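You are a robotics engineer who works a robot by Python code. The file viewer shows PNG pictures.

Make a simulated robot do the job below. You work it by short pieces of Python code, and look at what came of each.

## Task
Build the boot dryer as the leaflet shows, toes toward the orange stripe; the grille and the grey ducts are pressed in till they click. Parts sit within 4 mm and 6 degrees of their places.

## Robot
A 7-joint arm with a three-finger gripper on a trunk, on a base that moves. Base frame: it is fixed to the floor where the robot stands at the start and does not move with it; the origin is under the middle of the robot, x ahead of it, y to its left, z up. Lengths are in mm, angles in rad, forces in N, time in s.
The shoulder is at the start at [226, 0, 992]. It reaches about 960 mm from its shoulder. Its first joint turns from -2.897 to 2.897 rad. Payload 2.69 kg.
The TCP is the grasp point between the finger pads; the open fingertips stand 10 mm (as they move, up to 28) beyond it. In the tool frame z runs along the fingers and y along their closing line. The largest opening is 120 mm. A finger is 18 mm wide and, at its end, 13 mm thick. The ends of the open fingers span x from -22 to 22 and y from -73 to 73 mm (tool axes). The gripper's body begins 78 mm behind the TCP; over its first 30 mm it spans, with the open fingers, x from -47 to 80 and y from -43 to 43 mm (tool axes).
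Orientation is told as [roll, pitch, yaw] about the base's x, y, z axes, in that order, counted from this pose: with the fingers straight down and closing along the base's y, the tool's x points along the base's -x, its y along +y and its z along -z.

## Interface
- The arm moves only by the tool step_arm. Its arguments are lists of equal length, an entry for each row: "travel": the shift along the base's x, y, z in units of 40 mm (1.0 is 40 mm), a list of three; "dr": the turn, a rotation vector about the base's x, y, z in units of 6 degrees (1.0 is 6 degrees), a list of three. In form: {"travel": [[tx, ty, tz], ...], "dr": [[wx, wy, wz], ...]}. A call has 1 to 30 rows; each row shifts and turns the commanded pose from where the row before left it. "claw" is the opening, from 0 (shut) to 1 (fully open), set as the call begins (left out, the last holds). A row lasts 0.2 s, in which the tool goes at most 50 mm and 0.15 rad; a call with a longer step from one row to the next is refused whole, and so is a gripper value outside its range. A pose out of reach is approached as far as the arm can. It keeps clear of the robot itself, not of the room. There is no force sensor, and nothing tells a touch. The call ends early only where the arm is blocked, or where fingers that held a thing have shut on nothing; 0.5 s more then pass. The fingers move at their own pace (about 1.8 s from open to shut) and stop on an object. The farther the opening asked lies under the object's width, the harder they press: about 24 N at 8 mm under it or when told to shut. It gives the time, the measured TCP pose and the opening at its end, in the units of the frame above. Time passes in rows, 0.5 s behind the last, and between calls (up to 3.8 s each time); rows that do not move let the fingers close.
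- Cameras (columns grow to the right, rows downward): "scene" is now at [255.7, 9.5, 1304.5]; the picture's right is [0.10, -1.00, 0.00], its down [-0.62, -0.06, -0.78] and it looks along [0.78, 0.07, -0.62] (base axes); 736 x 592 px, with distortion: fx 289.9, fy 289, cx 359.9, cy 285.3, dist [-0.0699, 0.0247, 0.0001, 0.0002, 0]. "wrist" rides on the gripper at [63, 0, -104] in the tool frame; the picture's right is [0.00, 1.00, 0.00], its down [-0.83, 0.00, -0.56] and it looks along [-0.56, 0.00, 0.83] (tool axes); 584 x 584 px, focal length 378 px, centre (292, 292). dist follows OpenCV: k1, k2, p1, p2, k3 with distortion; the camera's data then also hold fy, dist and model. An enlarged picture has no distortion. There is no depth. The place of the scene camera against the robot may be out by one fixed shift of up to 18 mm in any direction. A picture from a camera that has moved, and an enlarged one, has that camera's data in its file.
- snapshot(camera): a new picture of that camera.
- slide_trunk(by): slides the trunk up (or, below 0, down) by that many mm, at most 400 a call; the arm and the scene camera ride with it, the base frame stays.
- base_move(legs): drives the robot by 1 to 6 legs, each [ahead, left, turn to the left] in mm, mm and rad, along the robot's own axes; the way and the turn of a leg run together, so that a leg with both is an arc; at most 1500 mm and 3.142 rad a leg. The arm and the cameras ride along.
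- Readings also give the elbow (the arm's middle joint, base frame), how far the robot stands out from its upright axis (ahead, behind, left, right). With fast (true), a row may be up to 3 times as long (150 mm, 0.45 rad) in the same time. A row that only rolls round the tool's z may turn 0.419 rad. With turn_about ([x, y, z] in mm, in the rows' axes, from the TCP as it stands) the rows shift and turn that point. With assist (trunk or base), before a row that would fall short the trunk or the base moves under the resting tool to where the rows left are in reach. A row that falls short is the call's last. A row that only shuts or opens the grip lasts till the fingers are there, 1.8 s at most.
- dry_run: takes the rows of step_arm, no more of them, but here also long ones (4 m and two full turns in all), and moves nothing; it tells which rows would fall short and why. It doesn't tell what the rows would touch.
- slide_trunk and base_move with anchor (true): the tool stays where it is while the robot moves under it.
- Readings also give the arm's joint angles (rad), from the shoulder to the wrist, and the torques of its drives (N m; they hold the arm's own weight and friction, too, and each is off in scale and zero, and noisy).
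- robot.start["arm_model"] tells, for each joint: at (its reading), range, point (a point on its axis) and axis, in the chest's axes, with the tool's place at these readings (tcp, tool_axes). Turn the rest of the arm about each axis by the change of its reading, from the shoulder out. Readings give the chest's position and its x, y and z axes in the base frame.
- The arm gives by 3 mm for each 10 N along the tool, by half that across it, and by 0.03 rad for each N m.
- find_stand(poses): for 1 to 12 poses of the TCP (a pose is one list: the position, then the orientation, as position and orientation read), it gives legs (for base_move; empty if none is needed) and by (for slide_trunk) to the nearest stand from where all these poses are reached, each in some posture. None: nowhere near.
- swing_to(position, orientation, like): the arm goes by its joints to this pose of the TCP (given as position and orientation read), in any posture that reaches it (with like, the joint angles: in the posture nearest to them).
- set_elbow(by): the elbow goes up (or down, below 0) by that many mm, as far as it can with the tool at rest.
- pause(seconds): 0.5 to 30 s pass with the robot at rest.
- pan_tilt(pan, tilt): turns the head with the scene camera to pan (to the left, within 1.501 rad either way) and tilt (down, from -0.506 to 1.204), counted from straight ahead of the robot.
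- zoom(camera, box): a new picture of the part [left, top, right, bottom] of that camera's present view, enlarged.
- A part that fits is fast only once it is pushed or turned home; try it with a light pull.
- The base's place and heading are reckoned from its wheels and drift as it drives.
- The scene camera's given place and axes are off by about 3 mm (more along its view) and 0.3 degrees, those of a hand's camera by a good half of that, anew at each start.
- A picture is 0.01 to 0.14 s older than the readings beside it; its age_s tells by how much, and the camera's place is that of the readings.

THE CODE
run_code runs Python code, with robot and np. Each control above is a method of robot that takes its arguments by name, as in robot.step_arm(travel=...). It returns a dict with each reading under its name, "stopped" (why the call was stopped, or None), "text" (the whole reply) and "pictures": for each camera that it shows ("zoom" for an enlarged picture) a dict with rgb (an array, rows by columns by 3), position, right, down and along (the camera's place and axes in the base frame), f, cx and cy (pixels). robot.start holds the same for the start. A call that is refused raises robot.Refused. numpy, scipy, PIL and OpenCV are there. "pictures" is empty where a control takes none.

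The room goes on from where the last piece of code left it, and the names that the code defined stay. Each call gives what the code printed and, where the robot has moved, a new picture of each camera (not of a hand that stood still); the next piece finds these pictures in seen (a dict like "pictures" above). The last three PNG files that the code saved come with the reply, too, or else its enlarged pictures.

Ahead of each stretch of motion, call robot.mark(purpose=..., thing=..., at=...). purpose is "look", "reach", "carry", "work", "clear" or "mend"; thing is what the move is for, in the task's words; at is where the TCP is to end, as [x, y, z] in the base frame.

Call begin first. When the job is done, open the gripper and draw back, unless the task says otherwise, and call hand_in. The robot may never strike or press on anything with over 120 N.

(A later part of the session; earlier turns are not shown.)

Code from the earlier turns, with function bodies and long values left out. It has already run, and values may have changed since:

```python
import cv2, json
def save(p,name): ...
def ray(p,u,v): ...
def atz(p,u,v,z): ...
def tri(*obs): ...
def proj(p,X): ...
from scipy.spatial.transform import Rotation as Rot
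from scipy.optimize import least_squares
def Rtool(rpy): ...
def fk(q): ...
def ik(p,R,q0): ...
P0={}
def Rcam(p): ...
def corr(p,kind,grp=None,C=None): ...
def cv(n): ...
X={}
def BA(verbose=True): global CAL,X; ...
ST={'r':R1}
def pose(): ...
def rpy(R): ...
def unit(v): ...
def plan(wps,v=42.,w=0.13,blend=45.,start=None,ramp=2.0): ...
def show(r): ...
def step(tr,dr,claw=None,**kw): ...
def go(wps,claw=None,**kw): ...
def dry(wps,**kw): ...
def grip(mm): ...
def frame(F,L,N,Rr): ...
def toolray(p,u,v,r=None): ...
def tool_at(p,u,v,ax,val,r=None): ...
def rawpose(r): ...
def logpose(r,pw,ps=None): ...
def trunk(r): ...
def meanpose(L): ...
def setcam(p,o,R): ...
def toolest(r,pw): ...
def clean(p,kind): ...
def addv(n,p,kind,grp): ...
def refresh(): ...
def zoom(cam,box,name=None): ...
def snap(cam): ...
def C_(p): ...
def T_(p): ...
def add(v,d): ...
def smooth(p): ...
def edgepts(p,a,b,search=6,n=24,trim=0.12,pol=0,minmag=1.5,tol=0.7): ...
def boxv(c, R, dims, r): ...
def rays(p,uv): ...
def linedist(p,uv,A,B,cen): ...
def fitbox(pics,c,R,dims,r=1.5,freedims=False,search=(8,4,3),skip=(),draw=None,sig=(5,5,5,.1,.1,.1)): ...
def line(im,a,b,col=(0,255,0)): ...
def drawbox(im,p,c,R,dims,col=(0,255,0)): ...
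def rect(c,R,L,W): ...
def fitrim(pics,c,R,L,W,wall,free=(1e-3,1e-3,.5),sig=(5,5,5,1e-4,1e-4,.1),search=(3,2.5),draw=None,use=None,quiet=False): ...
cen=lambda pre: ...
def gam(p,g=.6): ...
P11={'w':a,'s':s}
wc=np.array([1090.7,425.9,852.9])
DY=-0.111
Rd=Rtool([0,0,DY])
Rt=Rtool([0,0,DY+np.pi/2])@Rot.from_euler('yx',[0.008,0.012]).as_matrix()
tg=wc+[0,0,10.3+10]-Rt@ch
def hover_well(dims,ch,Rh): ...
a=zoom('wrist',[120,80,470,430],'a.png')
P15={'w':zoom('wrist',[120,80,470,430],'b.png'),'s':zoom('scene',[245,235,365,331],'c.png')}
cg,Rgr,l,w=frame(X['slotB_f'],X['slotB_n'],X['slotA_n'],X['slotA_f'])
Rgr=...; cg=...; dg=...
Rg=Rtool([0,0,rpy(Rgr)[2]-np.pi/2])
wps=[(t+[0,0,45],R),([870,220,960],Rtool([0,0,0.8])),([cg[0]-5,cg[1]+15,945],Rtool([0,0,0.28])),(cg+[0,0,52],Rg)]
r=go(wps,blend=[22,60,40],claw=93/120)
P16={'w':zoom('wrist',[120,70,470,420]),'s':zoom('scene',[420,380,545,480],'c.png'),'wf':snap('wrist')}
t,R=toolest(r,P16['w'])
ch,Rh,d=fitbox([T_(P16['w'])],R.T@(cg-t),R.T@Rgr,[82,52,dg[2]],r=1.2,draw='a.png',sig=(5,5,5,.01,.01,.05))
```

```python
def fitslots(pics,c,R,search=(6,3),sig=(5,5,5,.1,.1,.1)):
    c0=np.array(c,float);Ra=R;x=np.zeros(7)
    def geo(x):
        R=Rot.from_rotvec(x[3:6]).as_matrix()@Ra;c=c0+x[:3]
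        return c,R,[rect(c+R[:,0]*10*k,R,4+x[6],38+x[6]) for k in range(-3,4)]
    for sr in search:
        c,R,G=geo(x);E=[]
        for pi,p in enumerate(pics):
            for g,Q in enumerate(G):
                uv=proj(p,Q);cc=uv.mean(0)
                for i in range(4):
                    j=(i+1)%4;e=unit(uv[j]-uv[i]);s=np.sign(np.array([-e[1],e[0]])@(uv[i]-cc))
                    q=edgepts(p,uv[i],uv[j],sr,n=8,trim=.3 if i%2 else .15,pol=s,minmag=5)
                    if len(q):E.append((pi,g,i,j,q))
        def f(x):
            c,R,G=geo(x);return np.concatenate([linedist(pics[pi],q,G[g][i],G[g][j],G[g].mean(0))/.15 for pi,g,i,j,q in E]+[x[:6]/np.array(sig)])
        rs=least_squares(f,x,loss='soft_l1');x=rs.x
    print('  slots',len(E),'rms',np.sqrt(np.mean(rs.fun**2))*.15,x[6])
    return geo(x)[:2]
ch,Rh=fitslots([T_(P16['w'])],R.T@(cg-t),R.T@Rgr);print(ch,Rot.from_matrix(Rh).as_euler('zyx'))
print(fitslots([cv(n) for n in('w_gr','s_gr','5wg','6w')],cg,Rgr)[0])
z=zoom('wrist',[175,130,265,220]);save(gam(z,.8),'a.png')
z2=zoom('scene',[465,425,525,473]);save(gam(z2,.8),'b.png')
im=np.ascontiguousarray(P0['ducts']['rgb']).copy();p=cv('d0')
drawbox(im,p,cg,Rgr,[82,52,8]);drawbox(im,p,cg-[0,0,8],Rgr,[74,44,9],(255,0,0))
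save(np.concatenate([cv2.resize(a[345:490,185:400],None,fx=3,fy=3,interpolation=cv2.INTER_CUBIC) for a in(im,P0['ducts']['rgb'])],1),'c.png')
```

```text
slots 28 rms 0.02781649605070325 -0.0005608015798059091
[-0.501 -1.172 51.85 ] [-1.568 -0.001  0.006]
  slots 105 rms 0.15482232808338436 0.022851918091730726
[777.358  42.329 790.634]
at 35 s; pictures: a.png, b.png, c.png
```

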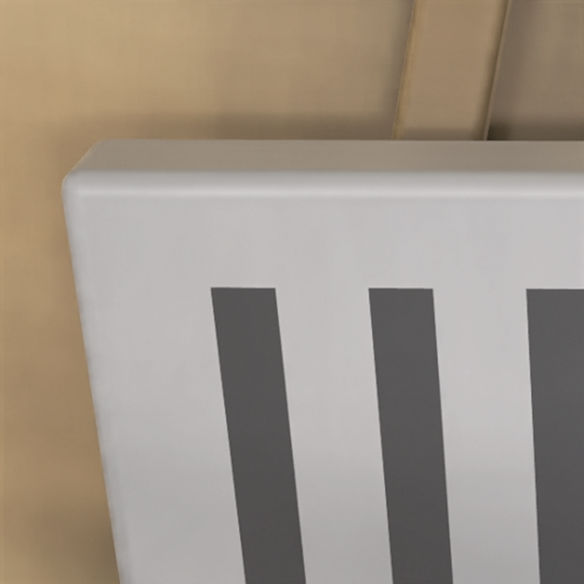

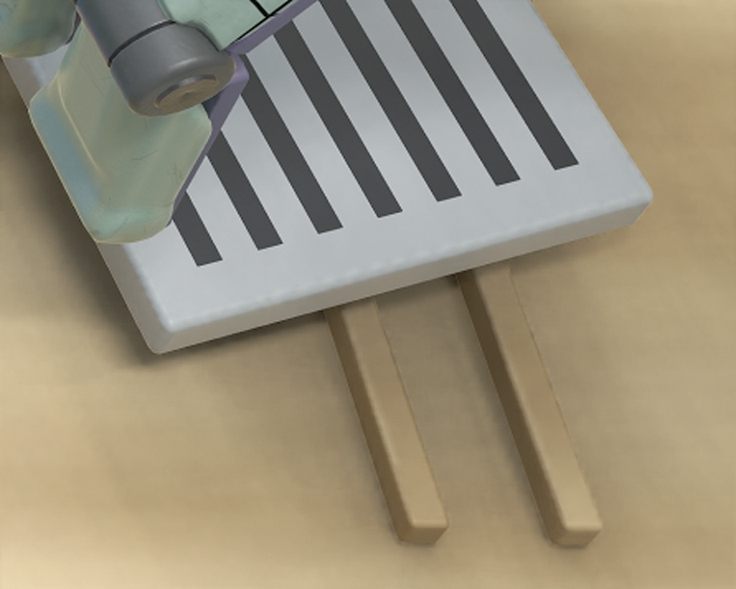

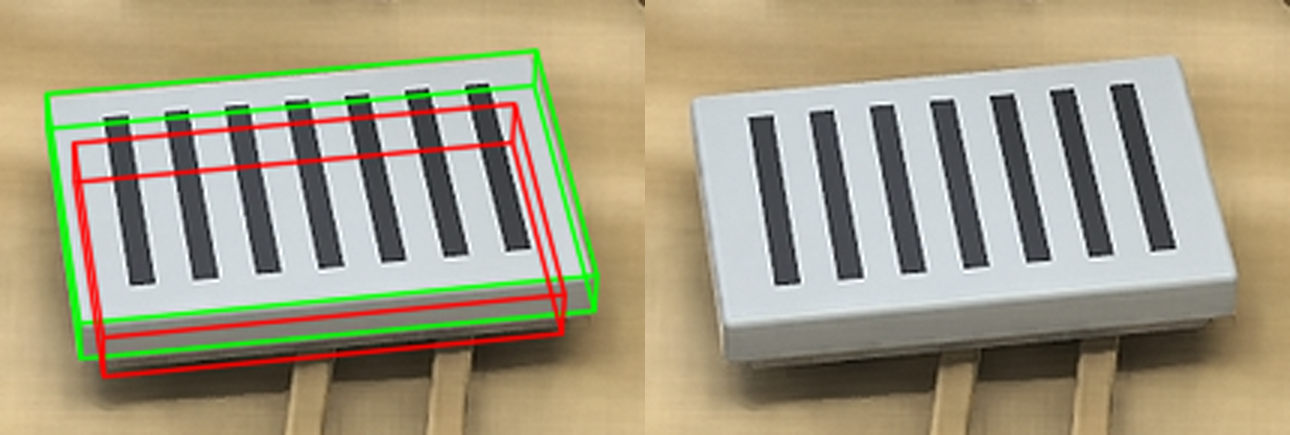

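```python
t,R=pose()
r=go([(t+R@(ch-[0.5,0,13.3]),None)],v=18)
r=grip(75)
b=zoom('wrist',[120,100,470,450],'a.png');logpose(r,b,snap('scene'))
ch,Rh=fitslots([T_(b)],[0.5,0,13.3],Rh,search=(8,4,3));print(ch,Rot.from_matrix(Rh).as_euler('zyx'))
```

```text
t 36.5 pos [777.4, 43.6, 804.5] ori [0.003, -0.002, 0.223] open 93.2 stop None 
  q [1.773, 1.646, -1.449, 2.344, 1.712, -1.604, 0.251] tq [-0.04, 12.92, 8.69, -1.4, 0.03, 0.14, 0.06] elb [441.5, -88.1, 1023.2] chest [417.2, 273.3, 991.1]
t 37.6 pos [776.7, 41.8, 804.4] ori [-0.002, -0.003, 0.22] open 82.0 stop None 
  q [1.773, 1.648, -1.449, 2.346, 1.709, -1.604, 0.253] tq [-0.13, 12.74, 8.59, -1.62, -0.01, 0.1, -0.01] elb [439.8, -90.6, 1023.7] chest [417.2, 273.4, 991.1]
  slots 28 rms 0.022648409274661534 0.04072998047855596
[ 0.097  0.254 14.322] [-1.571  0.001  0.006]
at 38 s; pictures: scene, wrist, a.png
```

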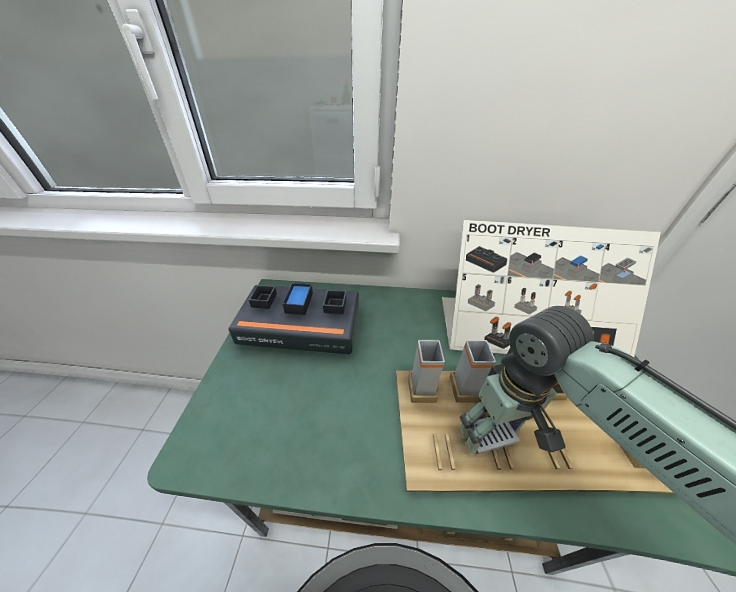

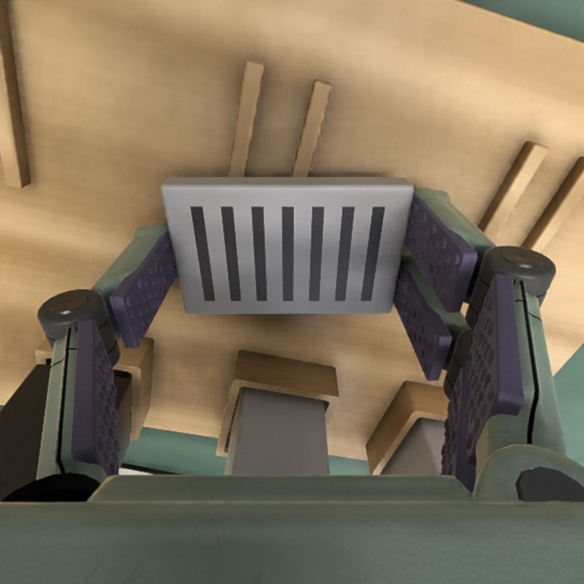

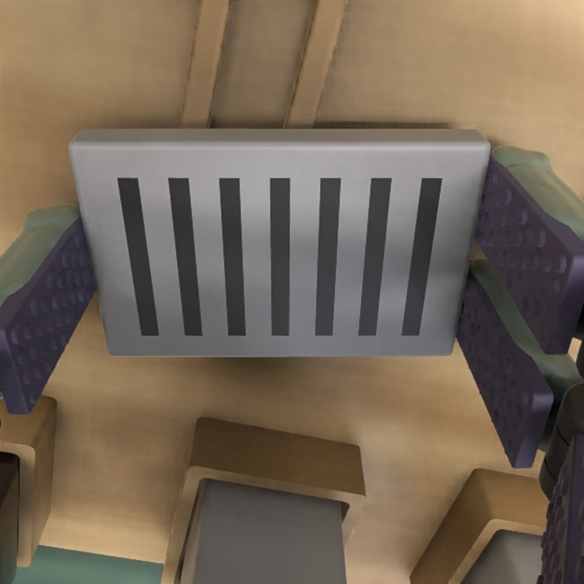

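```python
wc=np.array([1090.6,425.8,852.6])
Rt=Rtool([0,0,DY+np.pi/2+0.004])
tg=wc+[0,0,16+9]-Rt@ch
t,R=pose()
wps=[(t+[-3,0,70],R),([778,80,955],Rtool([0,0,0.35])),([900,250,965],Rtool([0,0,0.9])),([1078,416,930],Rt),(tg,Rt)]
robot.mark(purpose='carry',thing='grille',at=(tg-[0,0,17]).tolist())
r=go(wps,blend=[30,45,60,20],v=38,w=0.12,ramp=2.5)
P17={'w':zoom('wrist',[120,90,470,440],'a.png'),'s':zoom('scene',[245,235,365,331],'b.png')};logpose(r,P17['w'],P17['s'])
t,R=toolest(r,P17['w']);print('tg',tg,'est',t,rpy(R))
cl,Rl_,_=fitrim([C_(P17['w'])],[1101.2,517,846.0],Rd,59,49,3,sig=(3,3,1,1e-4,1e-4,.05),free=(1e-3,)*3,search=(5,3),quiet=True);print('left socket',cl,rpy(Rl_),'-> well',cl-[10.4,91.1,-6.6])
cw,Rw_,_=fitrim([C_(P17['w'])],cl-[10.4,91.1,-6.3],Rd,82,52,2,sig=(.3,3,.1,1e-4,1e-4,.05),free=(1e-3,)*3,search=(5,3),draw='c.png',use=lambda p,g,i:i==1);print('well',cw,rpy(Rw_))
ch,Rh=fitslots([T_(P17['w'])],ch,Rh);print('in tool',ch,'world',t+R@(ch+Rh[:,2]*16),rpy(R@Rh))
```

```text
t 41.9 pos [1092.0, 426.0, 892.4] ori [0.002, 0.001, 1.463] open 82.0 stop None 
  q [0.295, 1.827, -1.534, 1.314, 1.81, -1.67, -0.532] tq [0.82, 19.47, 9.94, -1.77, -0.14, 0.1, 0.03] elb [850.2, 161.2, 1087.1] chest [417.1, 273.3, 991.3]
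tg [1090.862  425.869  891.922] est [1091.657  425.559  892.152] [0.001 0.001 1.464]
left socket [1101.223  516.588  846.001] [-0.    -0.    -0.111] -> well [1090.823  425.488  852.601]
  edges [(0, 0, 1, 24, -0.07), (0, 1, 1, 24, 0.07)]
well [1090.822  425.032  852.301] [-0.     0.    -0.111]
  slots 28 rms 0.02205795831881244 0.02175572423042237
in tool [ 0.111  0.292 14.346] world [1091.431  425.411  861.807] [0.003 0.006 3.034]
at 42 s; pictures: scene, wrist, a.png, b.png, c.png
```

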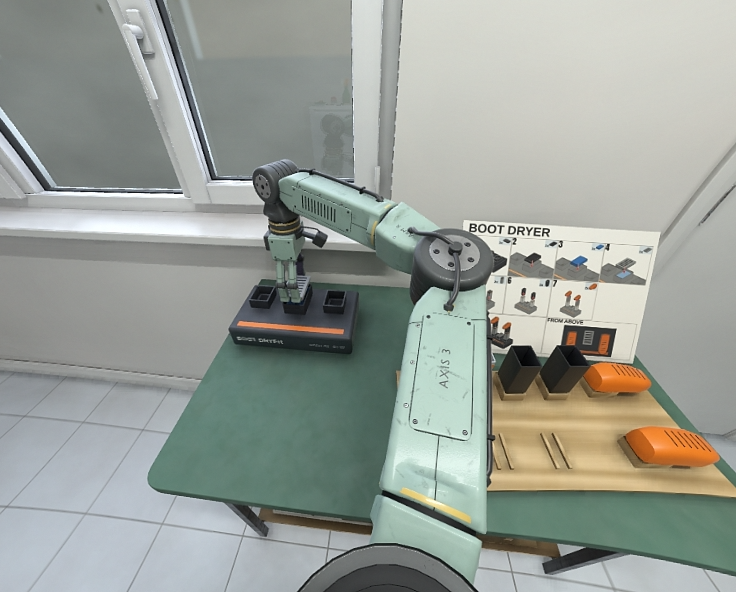

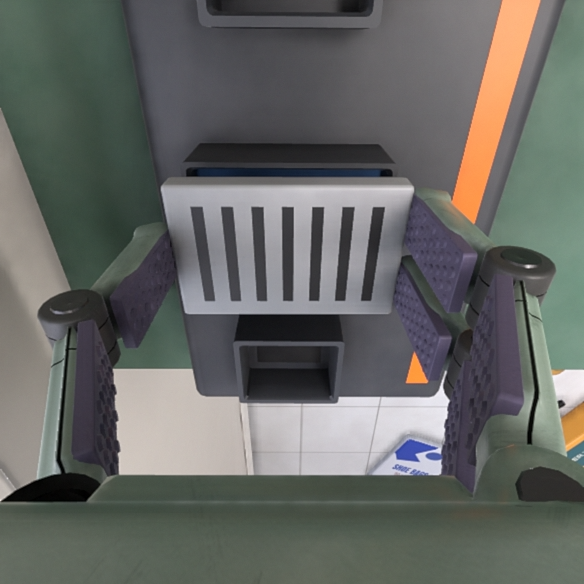

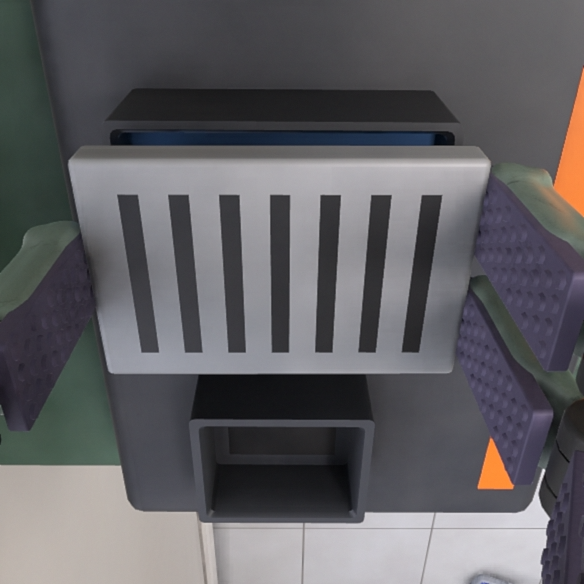

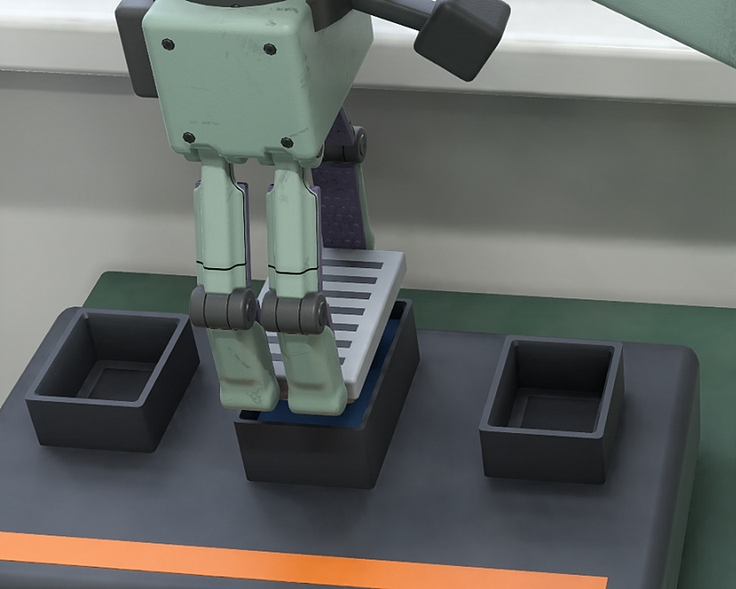

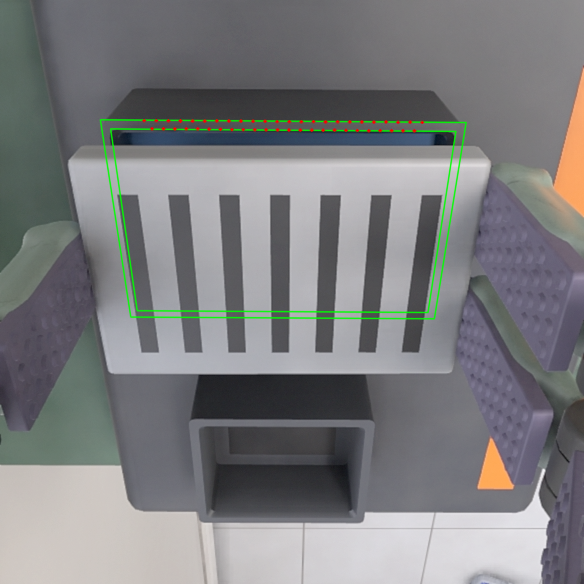

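```python
t,R=pose()
r=go([(t+[-0.7,-0.2,-7],Rot.from_rotvec([0,0,-0.003]).as_matrix()@R),(t+[-0.7,-0.2,-18.5],None)],v=7,blend=2)
def look_grille(ch,Rh):
    r=ST['r'];P={'w':zoom('wrist',[120,90,470,440],'a.png'),'s':zoom('scene',[262,262,342,326],'b.png')};logpose(r,P['w'],P['s'])
    t,R=toolest(r,P['w']);print('est',t,rpy(R))
    cl,Rl_,_=fitrim([C_(P['w'])],[1101.2,517,846.0],Rd,59,49,3,sig=(3,3,1,1e-4,1e-4,.05),free=(1e-3,)*3,search=(5,3),quiet=True);print('left socket',cl,rpy(Rl_),'-> well',cl-[10.4,91.1,-6.6])
    ch,Rh=fitslots([T_(P['w'])],ch,Rh,search=(8,5,3));print('in tool',ch,'top world',t+R@ch,rpy(R@Rh));return P,ch,Rh
P18,ch,Rh=look_grille(ch,Rh)
```

```text
t 43.0 pos [1090.9, 424.4, 877.1] ori [0.003, 0.001, 1.461] open 82.0 stop None 
  q [0.298, 1.801, -1.541, 1.328, 1.791, -1.655, -0.525] tq [0.01, 16.52, 7.32, -0.89, -0.15, 0.69, 0.01] elb [850.5, 157.2, 1074.0] chest [416.8, 273.1, 991.6]
est [1091.771  425.477  877.576] [ 0.002 -0.     1.46 ]
left socket [1101.977  517.197  846.073] [-0.    -0.    -0.112] -> well [1091.577  426.097  852.673]
  slots 28 rms 0.02137236932139296 0.022708992695583824
in tool [ 0.017  0.207 14.295] top world [1091.535  425.487  863.281] [-0.002  0.002  3.031]
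at 43 s; pictures: scene, wrist, a.png, b.png
```

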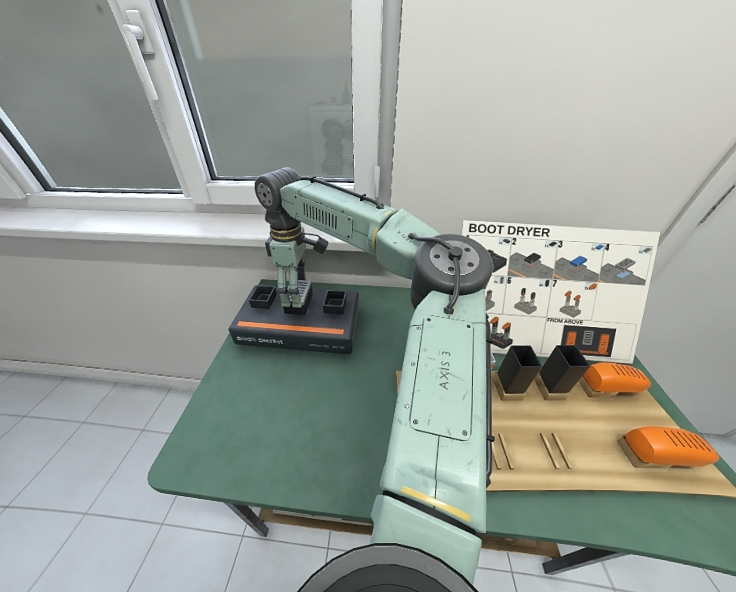

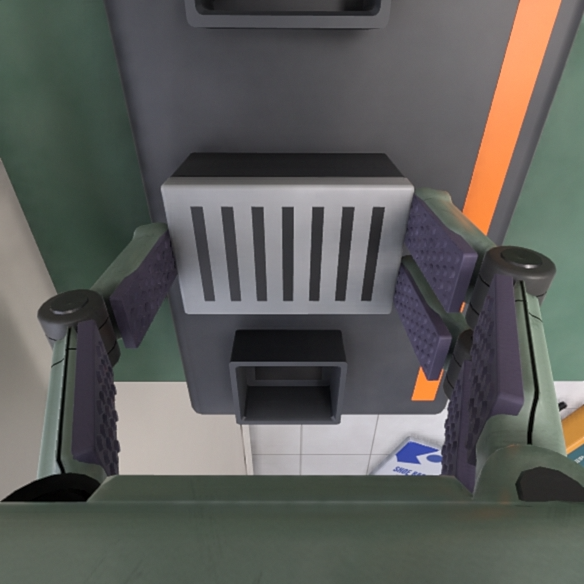

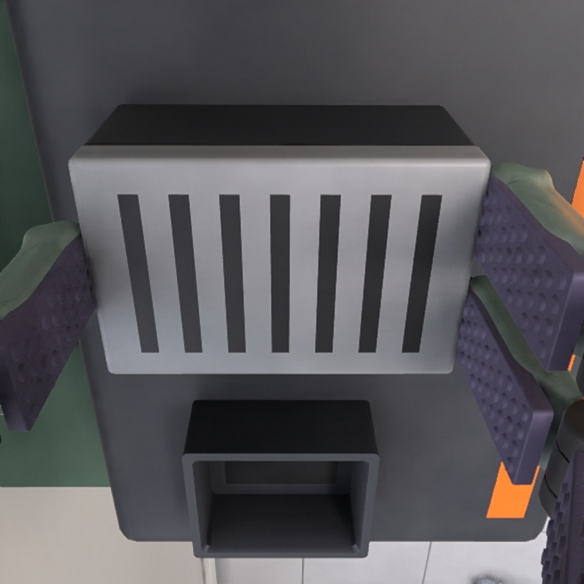

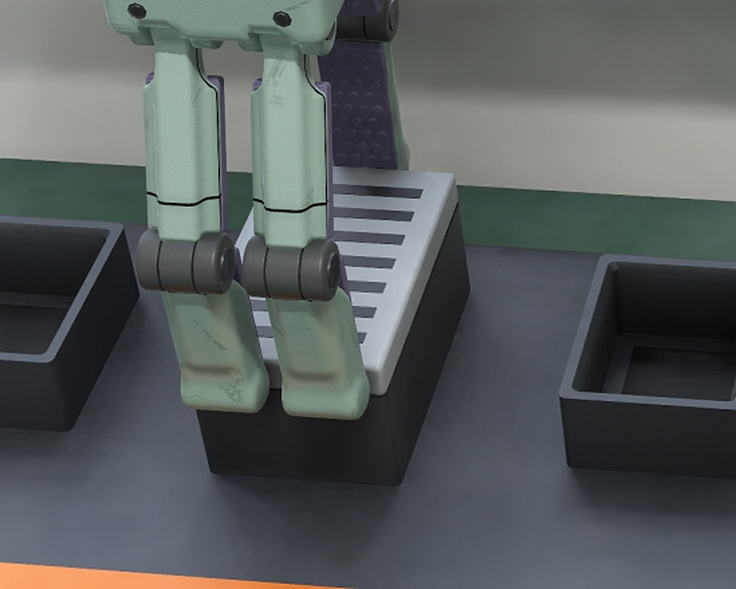

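```python
def force(r,tq0):
    q=np.array(r['joint angles']);p0=fk(q)[0];J=np.array([(fk(q+1e-4*np.eye(7)[i])[0]-p0)/1e-4 for i in range(7)])/1000
    w=1/np.array([.5,.6,.3,.4,.15,.15,.1])
    F=np.linalg.lstsq(J*w[:,None],(np.array(r['joint torques'])-tq0)*w,rcond=None)[0]
    return np.array(r['chest axes']).T@F   # force the tool exerts
tq0=np.array([0.3,19.8,9.7,-2.1,-0.08,0.06,0.03]);print(force(r,tq0))
robot.mark(purpose='work',thing='grille',at=[1091,425,874.5])
r=step([[0,0,-2.5/40]]*3,[[0,0,0]]*3);print(force(r,tq0))
P19,ch,Rh=look_grille(ch,Rh)
```

```text
[ 1.488  1.834 -7.712]
t 44.0 pos [1091.2, 425.1, 874.4] ori [0.0, 0.001, 1.463] open 82.0 stop None 
  q [0.298, 1.796, -1.541, 1.332, 1.782, -1.651, -0.522] tq [-0.26, 11.76, 3.41, -1.05, -0.27, 1.09, -0.12] elb [852.6, 156.2, 1073.8] chest [417.1, 273.0, 992.1]
[  3.364   2.622 -18.575]
est [1091.076  425.098  875.02 ] [-0.002 -0.001  1.462]
left socket [1101.164  516.527  846.116] [-0.   -0.   -0.11] -> well [1090.764  425.427  852.716]
  slots 28 rms 0.023809283054817117 0.023844308511030785
in tool [ 0.241  0.218 11.807] top world [1090.857  424.888  863.213] [-0.001  0.004  3.032]
at 44 s; pictures: scene, wrist, a.png, b.png
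```

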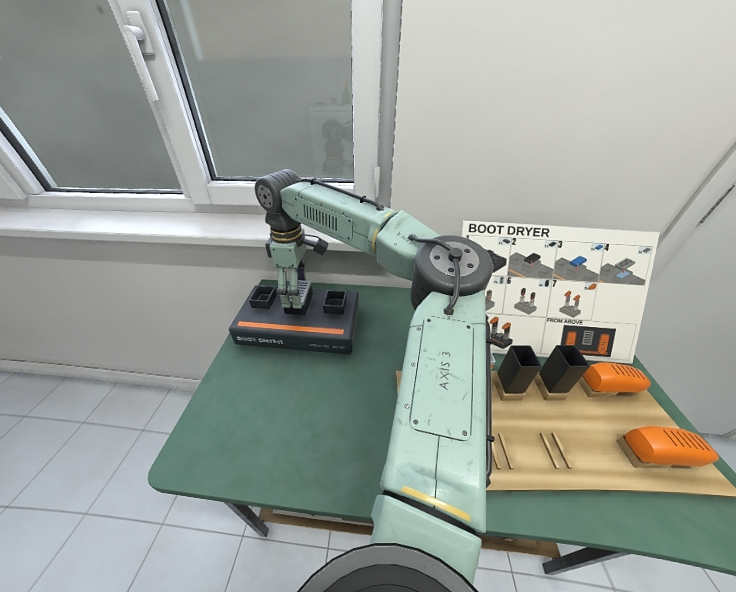

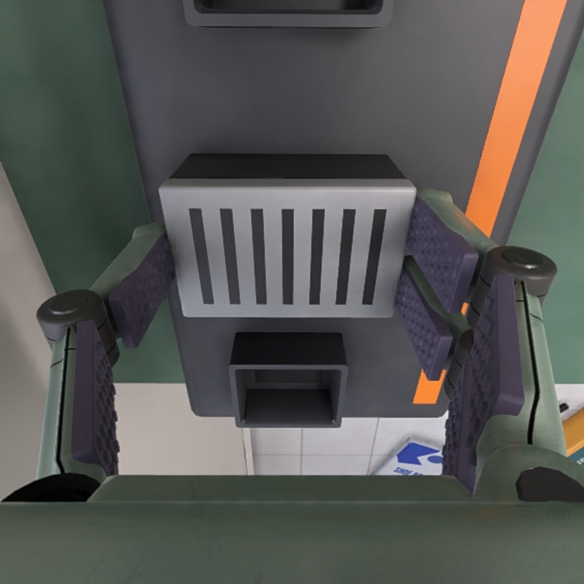

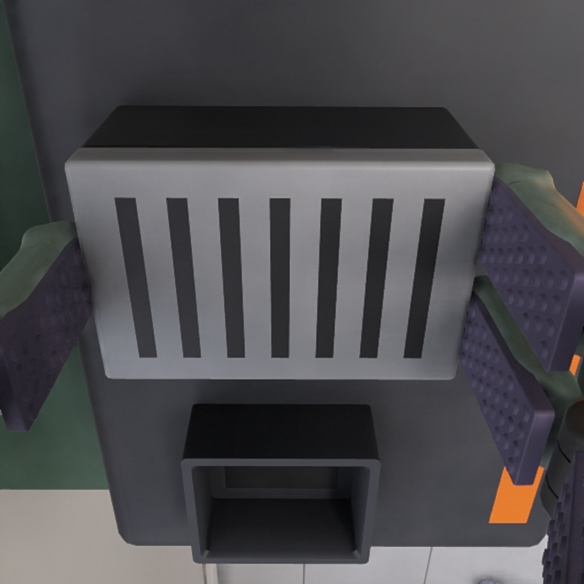

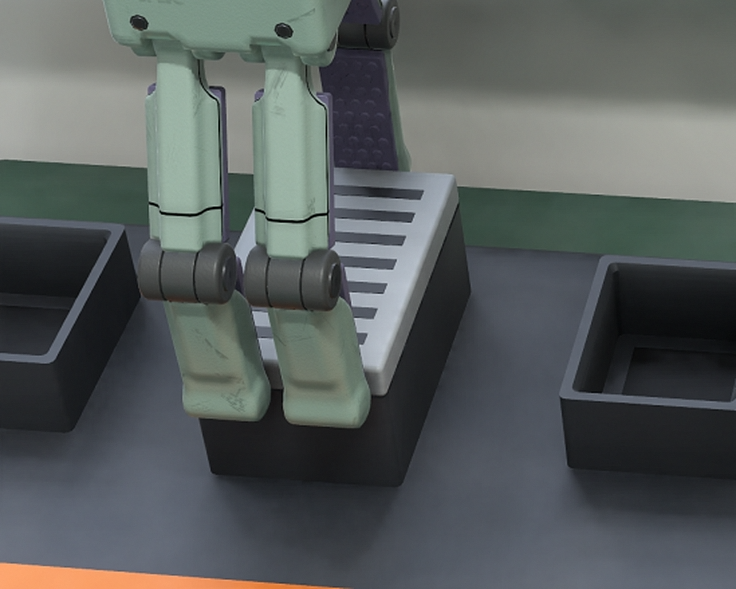

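```python
robot.mark(purpose='work',thing='grille',at=[1091,425,888])
r=step([[0,0,6/40],[0,0,4/40],[0,0,12/40]],[[0,0,0]]*3,claw=90/120)
r=step([[0,0,4/40],[0,0,1/40],[0,0,0]],[[0,0,0]]*3,claw=40/120)
tq0=np.array(r['joint torques'])
t,R=pose();dz=t[2]-878.0
r=step([[0,0,-dz/5/40]]*5,[[0,0,0]]*5);print(force(r,tq0))
t,R=pose()
P20,ch,Rh=look_grille(np.array([0.2,0.2,t[2]-861.5]),Rh)
```

```text
t 45.0 pos [1091.7, 425.8, 890.4] ori [0.0, -0.001, 1.461] open 89.5 stop None 
  q [0.297, 1.824, -1.538, 1.321, 1.806, -1.662, -0.527] tq [0.08, 19.39, 9.51, -2.41, -0.07, 0.02, 0.02] elb [850.2, 160.2, 1082.8] chest [416.8, 273.9, 991.5]
t 46.0 pos [1090.9, 425.3, 894.0] ori [0.0, 0.001, 1.463] open 40.4 stop None 
  q [0.297, 1.827, -1.532, 1.318, 1.81, -1.67, -0.529] tq [-0.06, 19.47, 9.21, -2.1, -0.03, 0.07, 0.13] elb [849.1, 159.0, 1082.0] chest [416.9, 273.9, 991.6]
t 47.7 pos [1090.1, 425.5, 892.0] ori [0.0, -0.001, 1.463] open 40.8 stop None 
  q [0.293, 1.817, -1.529, 1.312, 1.799, -1.67, -0.531] tq [-0.18, 7.56, -0.15, 0.41, -0.09, 0.91, 0.0] elb [850.1, 159.1, 1081.7] chest [415.0, 272.4, 992.6]
[  2.303   2.207 -26.861]
est [1090.564  425.826  892.49 ] [-0.001 -0.001  1.463]
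left socket [1100.897  517.042  846.848] [-0.   -0.   -0.11] -> well [1090.497  425.942  853.448]
  slots 19 rms 0.025417057315487216 0.007604978406722939
in tool [ 0.492 -0.104 28.316] top world [1090.658  425.335  864.174] [-0.001  0.004  3.033]
at 48 s; pictures: scene, wrist, a.png, b.png
```

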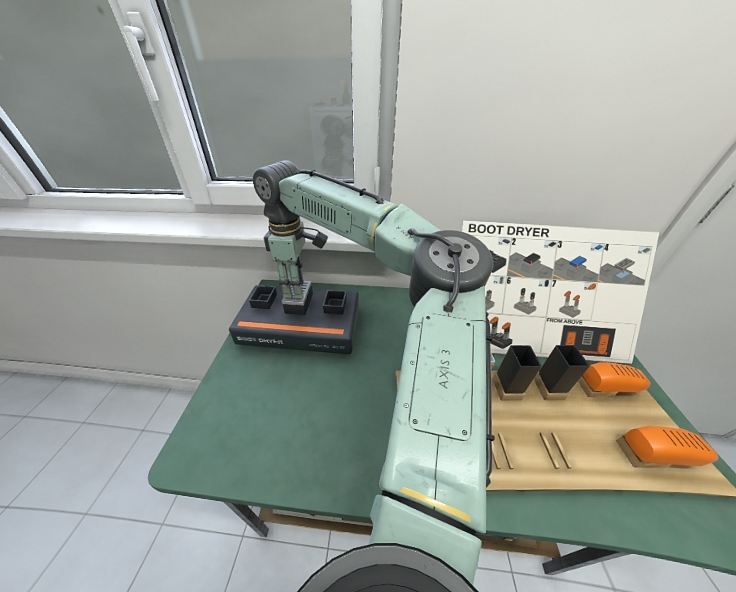

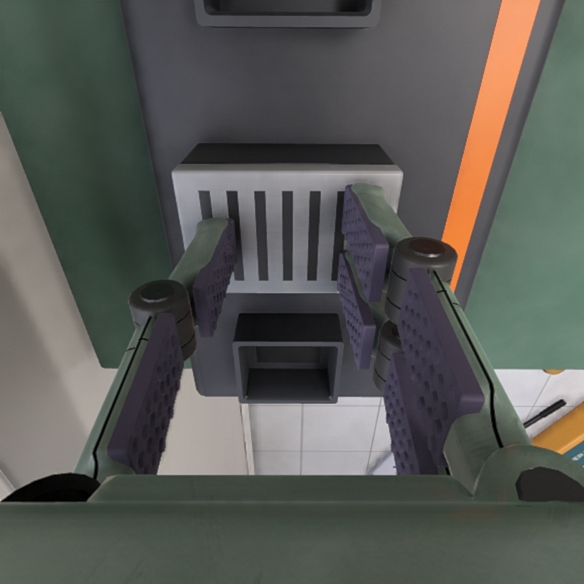

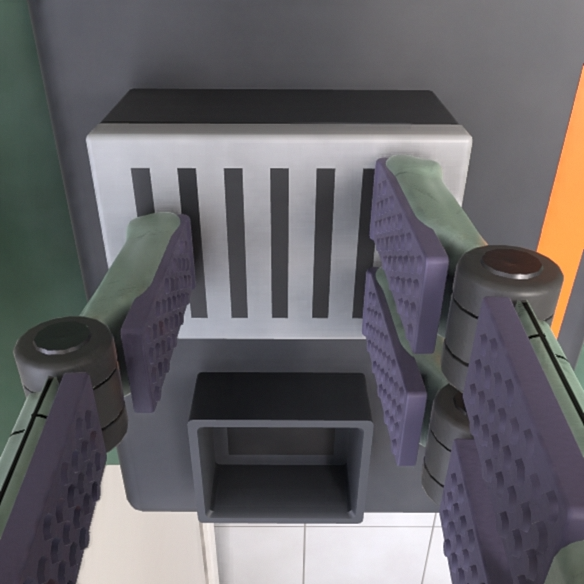

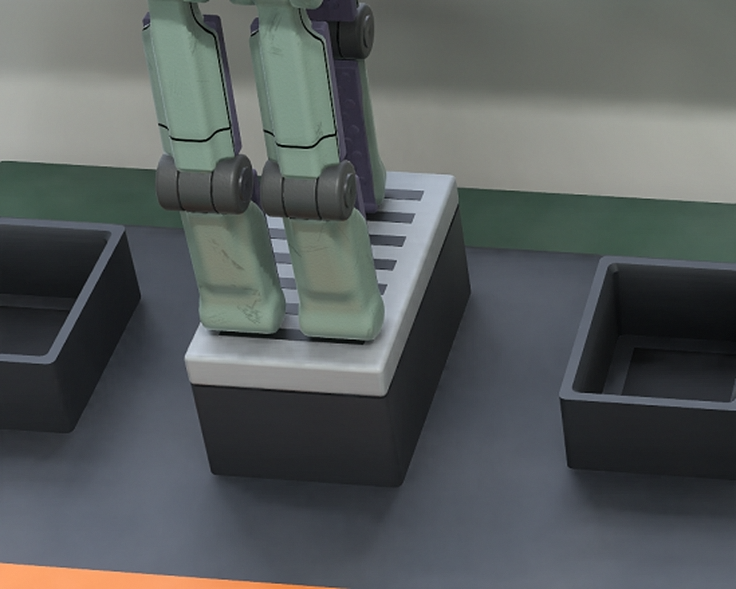

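```python
z=zoom('scene',[277,285,322,321]);p=C_(z)
im=gam(z,.55).copy();im0=im.copy()
# rim as the head camera saw it before
cs,Rs,_=fitrim([C_(P15['s'])],wc,Rd,82,52,2,sig=(3,3,.01,1e-4,1e-4,.05),free=(1e-3,)*3,search=(4,3));print(cs)
for P in (P15,P17,P18,P19,P20):
    print(fitrim([C_(P['s'])],[1080.3,334.5,846],Rd,59,49,3,sig=(3,3,.01,1e-4,1e-4,.05),free=(1e-3,)*3,search=(4,3),quiet=True)[0])
uv=proj(p,rect(cs,Rs,82,52))
for i in range(4): line(im,uv[i],uv[(i+1)%4])
uv=proj(p,rect(cs-[0,0,31.3],Rs,82,52))
for i in range(4): line(im,uv[i],uv[(i+1)%4],(255,0,0))
save(np.concatenate([im0,im],1),'a.png')
z2=zoom('wrist',[160,125,240,205]);save(gam(z2,.5),'b.png')
```

```text
edges [(0, 0, 0, 10, -0.23), (0, 0, 1, 24, -0.15), (0, 0, 2, 8, -1.14), (0, 0, 3, 7, 0.6), (0, 1, 1, 20, 0.39), (0, 1, 2, 13, 0.15)]
[1090.814  425.549  852.6  ]
[1080.781  334.172  846.   ]
[1080.699  334.173  846.   ]
[1080.404  334.376  846.   ]
[1080.084  334.218  846.   ]
[1079.883  334.251  846.   ]
at 48 s; pictures: a.png, b.png
```

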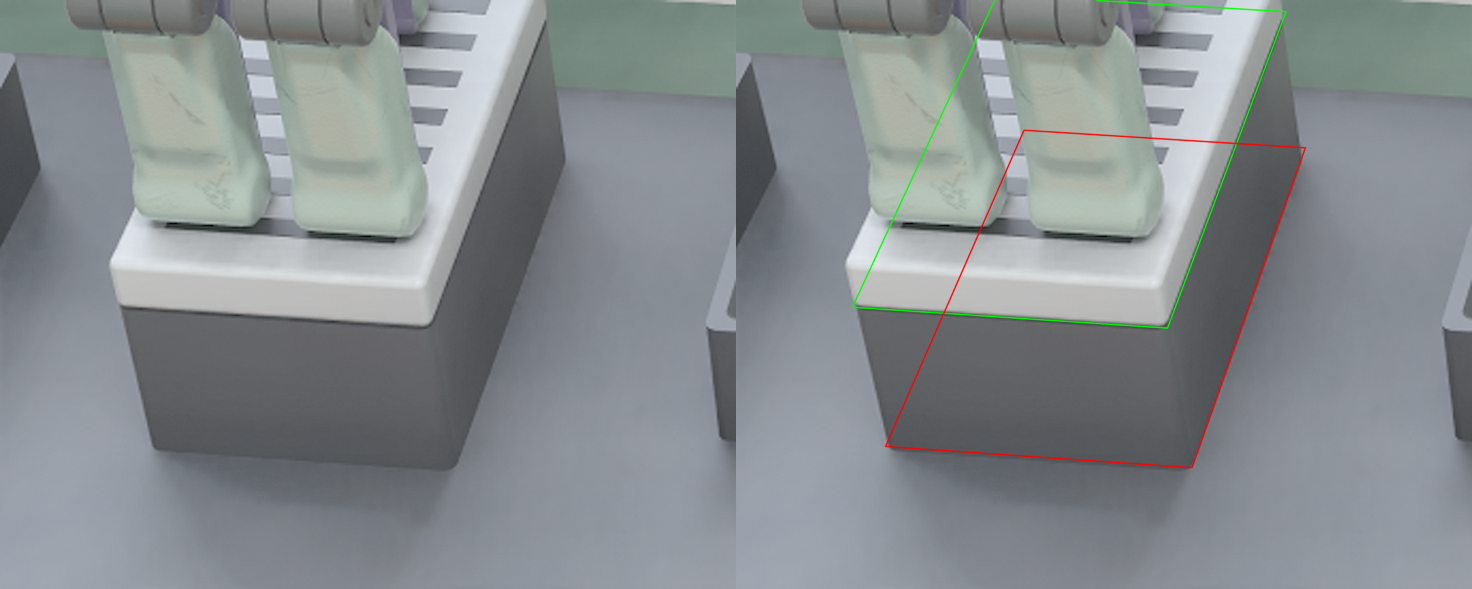

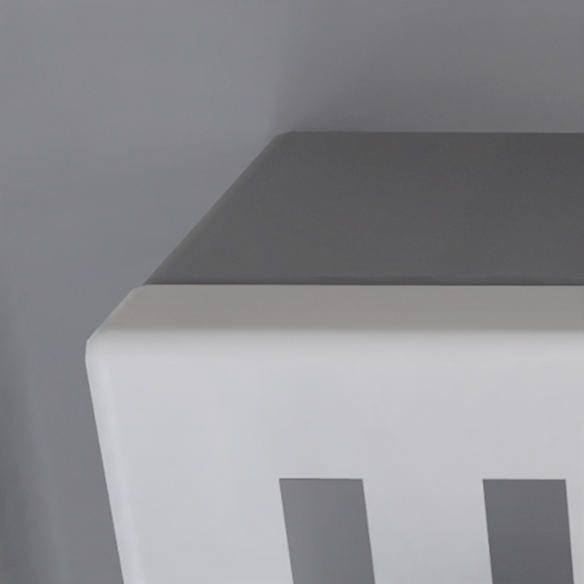

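```python
robot.mark(purpose='work',thing='grille',at=[1091,425,877])
r=step([[0,0,9/40],[0,0,7.5/40]],[[0,0,0]]*2)
r=step([[0,0,0],[0,0,-1/40],[0,0,-2/40]],[[0,0,0]]*3,claw=91/120)
t,R=pose();dz=t[2]-876.0
r=step([[0,0,-dz/2/40]]*2,[[0,0,0]]*2)
r=grip(75);tq0=np.array(r['joint torques'])
P21,ch,Rh=look_grille(np.array([0.2,0.2,pose()[0][2]-863.3]),Rh)
r=step([[0,0,1.5/40]]*2,[[0,0,0]]*2);print(force(r,tq0))
P22,ch,Rh=look_grille(ch,Rh)
```

```text
t 48.4 pos [1090.1, 426.2, 893.3] ori [0.0, 0.001, 1.463] open 40.1 stop None 
  q [0.297, 1.834, -1.539, 1.316, 1.817, -1.663, -0.531] tq [0.08, 19.34, 9.73, -1.95, -0.14, 0.17, 0.06] elb [851.7, 159.9, 1086.1] chest [417.6, 272.7, 990.8]
t 50.2 pos [1090.6, 426.5, 889.4] ori [0.0, -0.001, 1.461] open 90.7 stop None 
  q [0.297, 1.829, -1.541, 1.321, 1.813, -1.66, -0.529] tq [0.43, 19.1, 9.06, -1.79, -0.11, 0.12, 0.05] elb [848.3, 160.0, 1083.8] chest [417.7, 272.7, 991.1]
t 50.9 pos [1091.1, 424.8, 877.2] ori [0.0, -0.001, 1.463] open 90.7 stop None 
  q [0.304, 1.808, -1.548, 1.337, 1.796, -1.646, -0.524] tq [0.34, 19.66, 9.74, -1.61, 0.08, 0.11, 0.06] elb [851.9, 153.0, 1077.0] chest [417.8, 272.6, 991.1]
t 52.0 pos [1091.2, 426.6, 876.9] ori [-0.004, 0.0, 1.463] open 82.2 stop None 
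  q [0.302, 1.81, -1.548, 1.337, 1.796, -1.644, -0.522] tq [1.1, 19.27, 8.97, -2.44, -0.28, -0.5, 0.0] elb [851.9, 153.0, 1077.0] chest [417.7, 272.8, 991.1]
est [1091.166  425.979  877.2  ] [-0.004 -0.001  1.463]
left socket [1101.265  516.822  846.142] [-0.   -0.   -0.11] -> well [1090.865  425.722  852.742]
  slots 28 rms 0.023761994363296842 0.01891559702166361
in tool [ 0.852  0.123 13.906] top world [1091.005  425.156  863.293] [-0.002  0.003  3.032]
t 52.7 pos [1090.1, 425.1, 880.1] ori [-0.002, -0.002, 1.461] open 82.2 stop None 
  q [0.302, 1.81, -1.545, 1.33, 1.798, -1.649, -0.524] tq [0.33, 20.82, 9.69, -2.17, -0.43, -0.12, 0.06] elb [854.3, 155.9, 1077.0] chest [417.6, 272.7, 991.1]
[1.137 1.187 1.648]
est [1090.458  425.095  879.752] [-0.001 -0.002  1.461]
left socket [1100.188  516.464  846.667] [-0.    -0.    -0.111] -> well [1089.788  425.364  853.267]
  slots 28 rms 0.026520834542237474 0.025400791372774557
in tool [ 0.832  0.11  13.962] top world [1090.278  424.311  865.788] [-0.003  0.001  3.03 ]
at 53 s; pictures: scene, wrist, a.png, b.png
```

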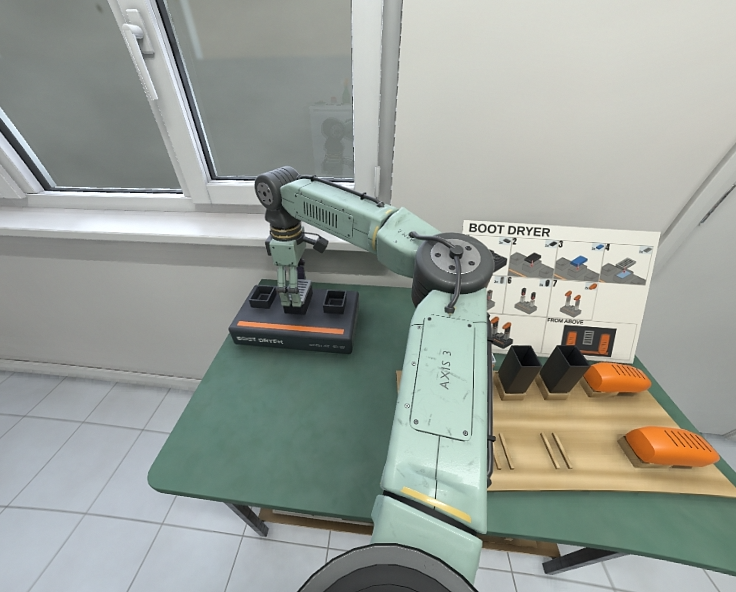

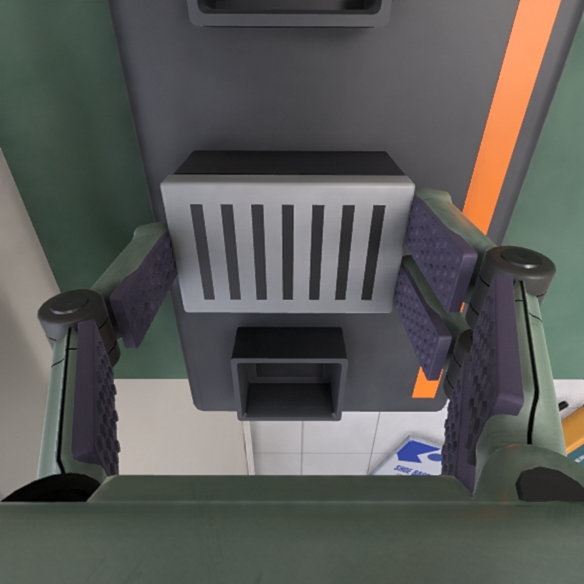

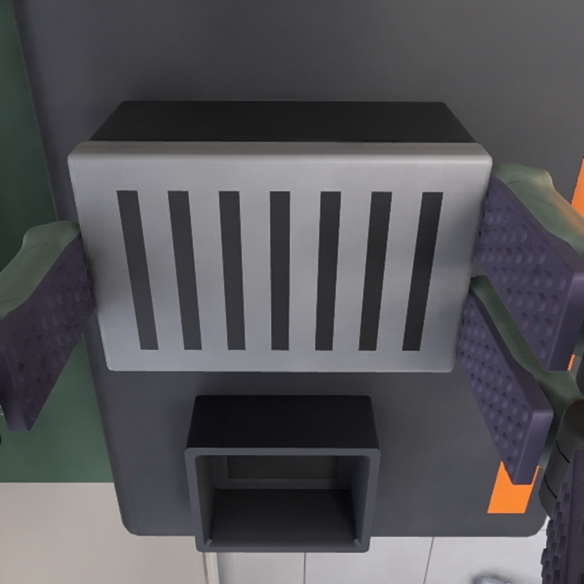

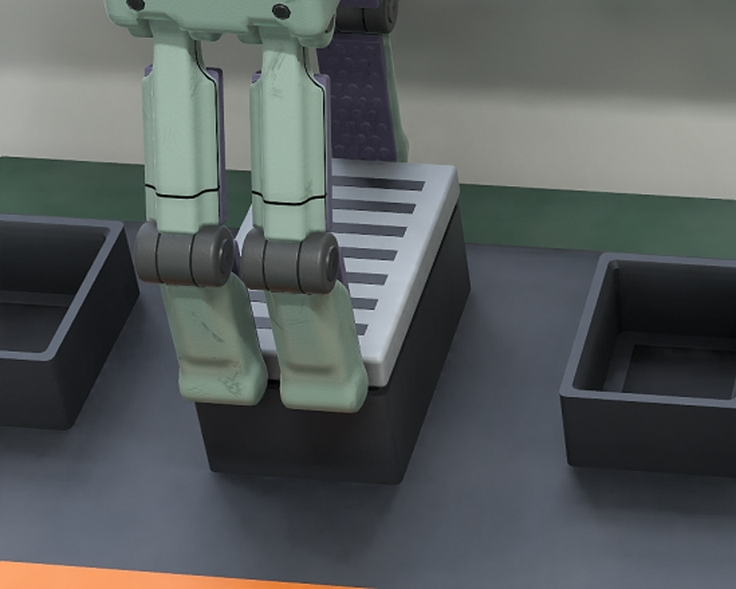

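```python
r=step([[0,0,1.5/40]]*2,[[0,0,0]]*2);print(force(r,tq0))
P23,ch,Rh=look_grille(ch,Rh)
```

```text
t 53.4 pos [1091.2, 425.3, 884.3] ori [-0.004, 0.0, 1.463] open 82.2 stop None 
  q [0.3, 1.815, -1.539, 1.326, 1.799, -1.655, -0.525] tq [-0.2, 19.76, 9.73, -2.65, 0.01, -0.04, 0.05] elb [848.5, 158.8, 1079.4] chest [417.7, 272.6, 991.2]
[0.43  2.138 0.932]
est [1091.277  425.238  884.364] [-0.003 -0.001  1.463]
left socket [1100.64   516.947  847.079] [-0.    -0.    -0.111] -> well [1090.24   425.847  853.679]
  slots 28 rms 0.027236120891487386 0.017368699014479693
in tool [ 0.831  0.097 13.949] top world [1091.133  424.434  870.415] [-0.003  0.003  3.031]
at 53 s; pictures: scene, wrist, a.png, b.png
```

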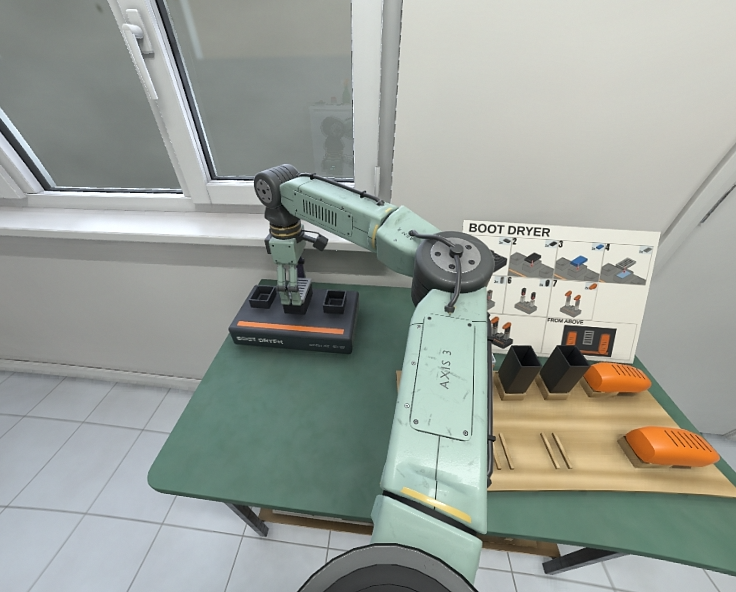

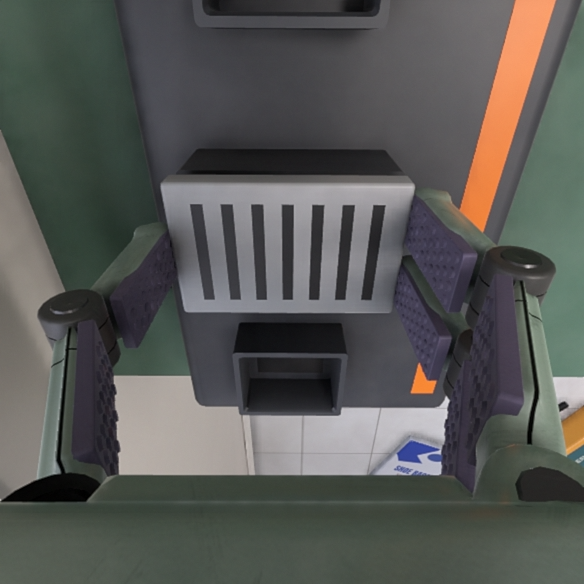

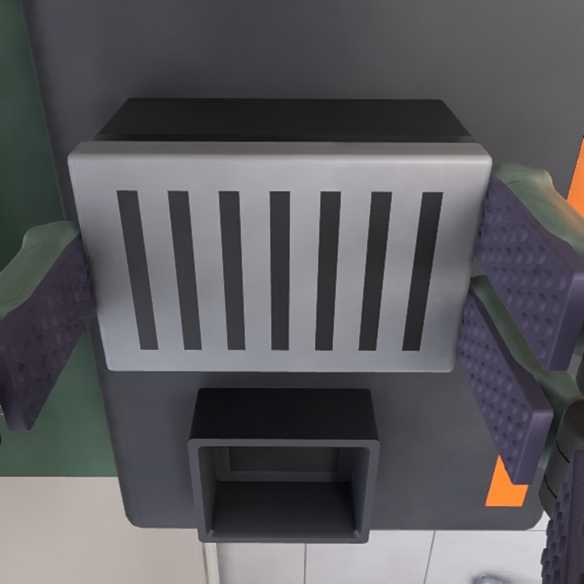

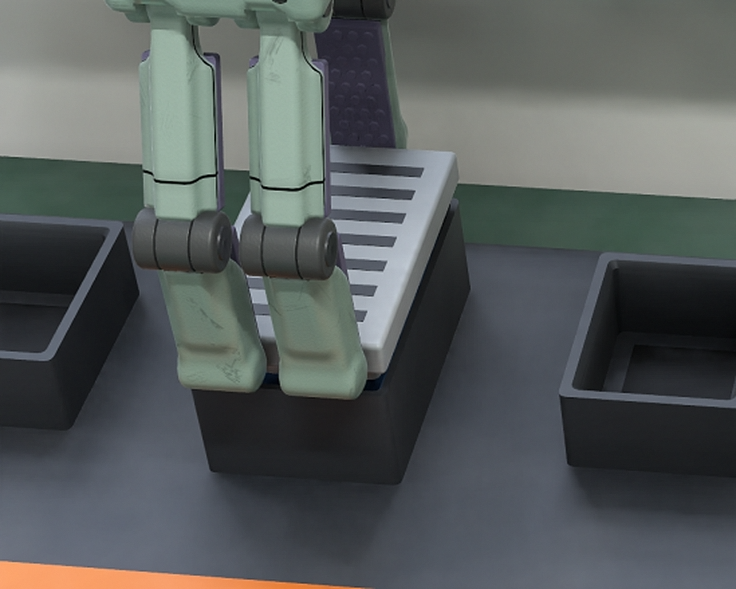

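```python
robot.mark(purpose='mend',thing='grille',at=[1091,426,900])
r=step([[-0.3/40,0.4/40,8/40]]*2,[[0,0,0]]*2);print(force(r,tq0));tqf=np.array(r['joint torques'])
P24,ch,Rh=look_grille(ch,Rh)
z=zoom('scene',[275,278,325,318]);save(gam(z,.55),'b.png')
save(cv2.resize(gam(P0['ducts'],.7)[420:480,195:395],None,fx=6,fy=6,interpolation=cv2.INTER_CUBIC),'a.png')
save(cv2.resize(gam(P11['w'],.5)[110:400,60:500],None,fx=3,fy=3,interpolation=cv2.INTER_CUBIC),'c.png')
```

```text
t 54.2 pos [1089.6, 426.7, 900.2] ori [-0.004, 0.0, 1.463] open 82.2 stop None 
  q [0.295, 1.831, -1.518, 1.312, 1.808, -1.681, -0.529] tq [0.04, 20.3, 9.53, -2.07, -0.04, -0.07, 0.03] elb [849.5, 156.9, 1085.9] chest [417.7, 272.6, 991.1]
[0.23  1.913 0.883]
est [1090.126  426.329  899.431] [-0.003 -0.001  1.462]
left socket [1100.896  517.2    846.025] [-0.    -0.    -0.111] -> well [1090.496  426.1    852.625]
  slots 28 rms 0.026699299736810168 0.018820113802243223
in tool [ 0.854  0.054 14.005] top world [1090.027  425.492  885.426] [-0.002  0.003  3.031]
at 54 s; pictures: scene, wrist, b.png, a.png, c.png
```

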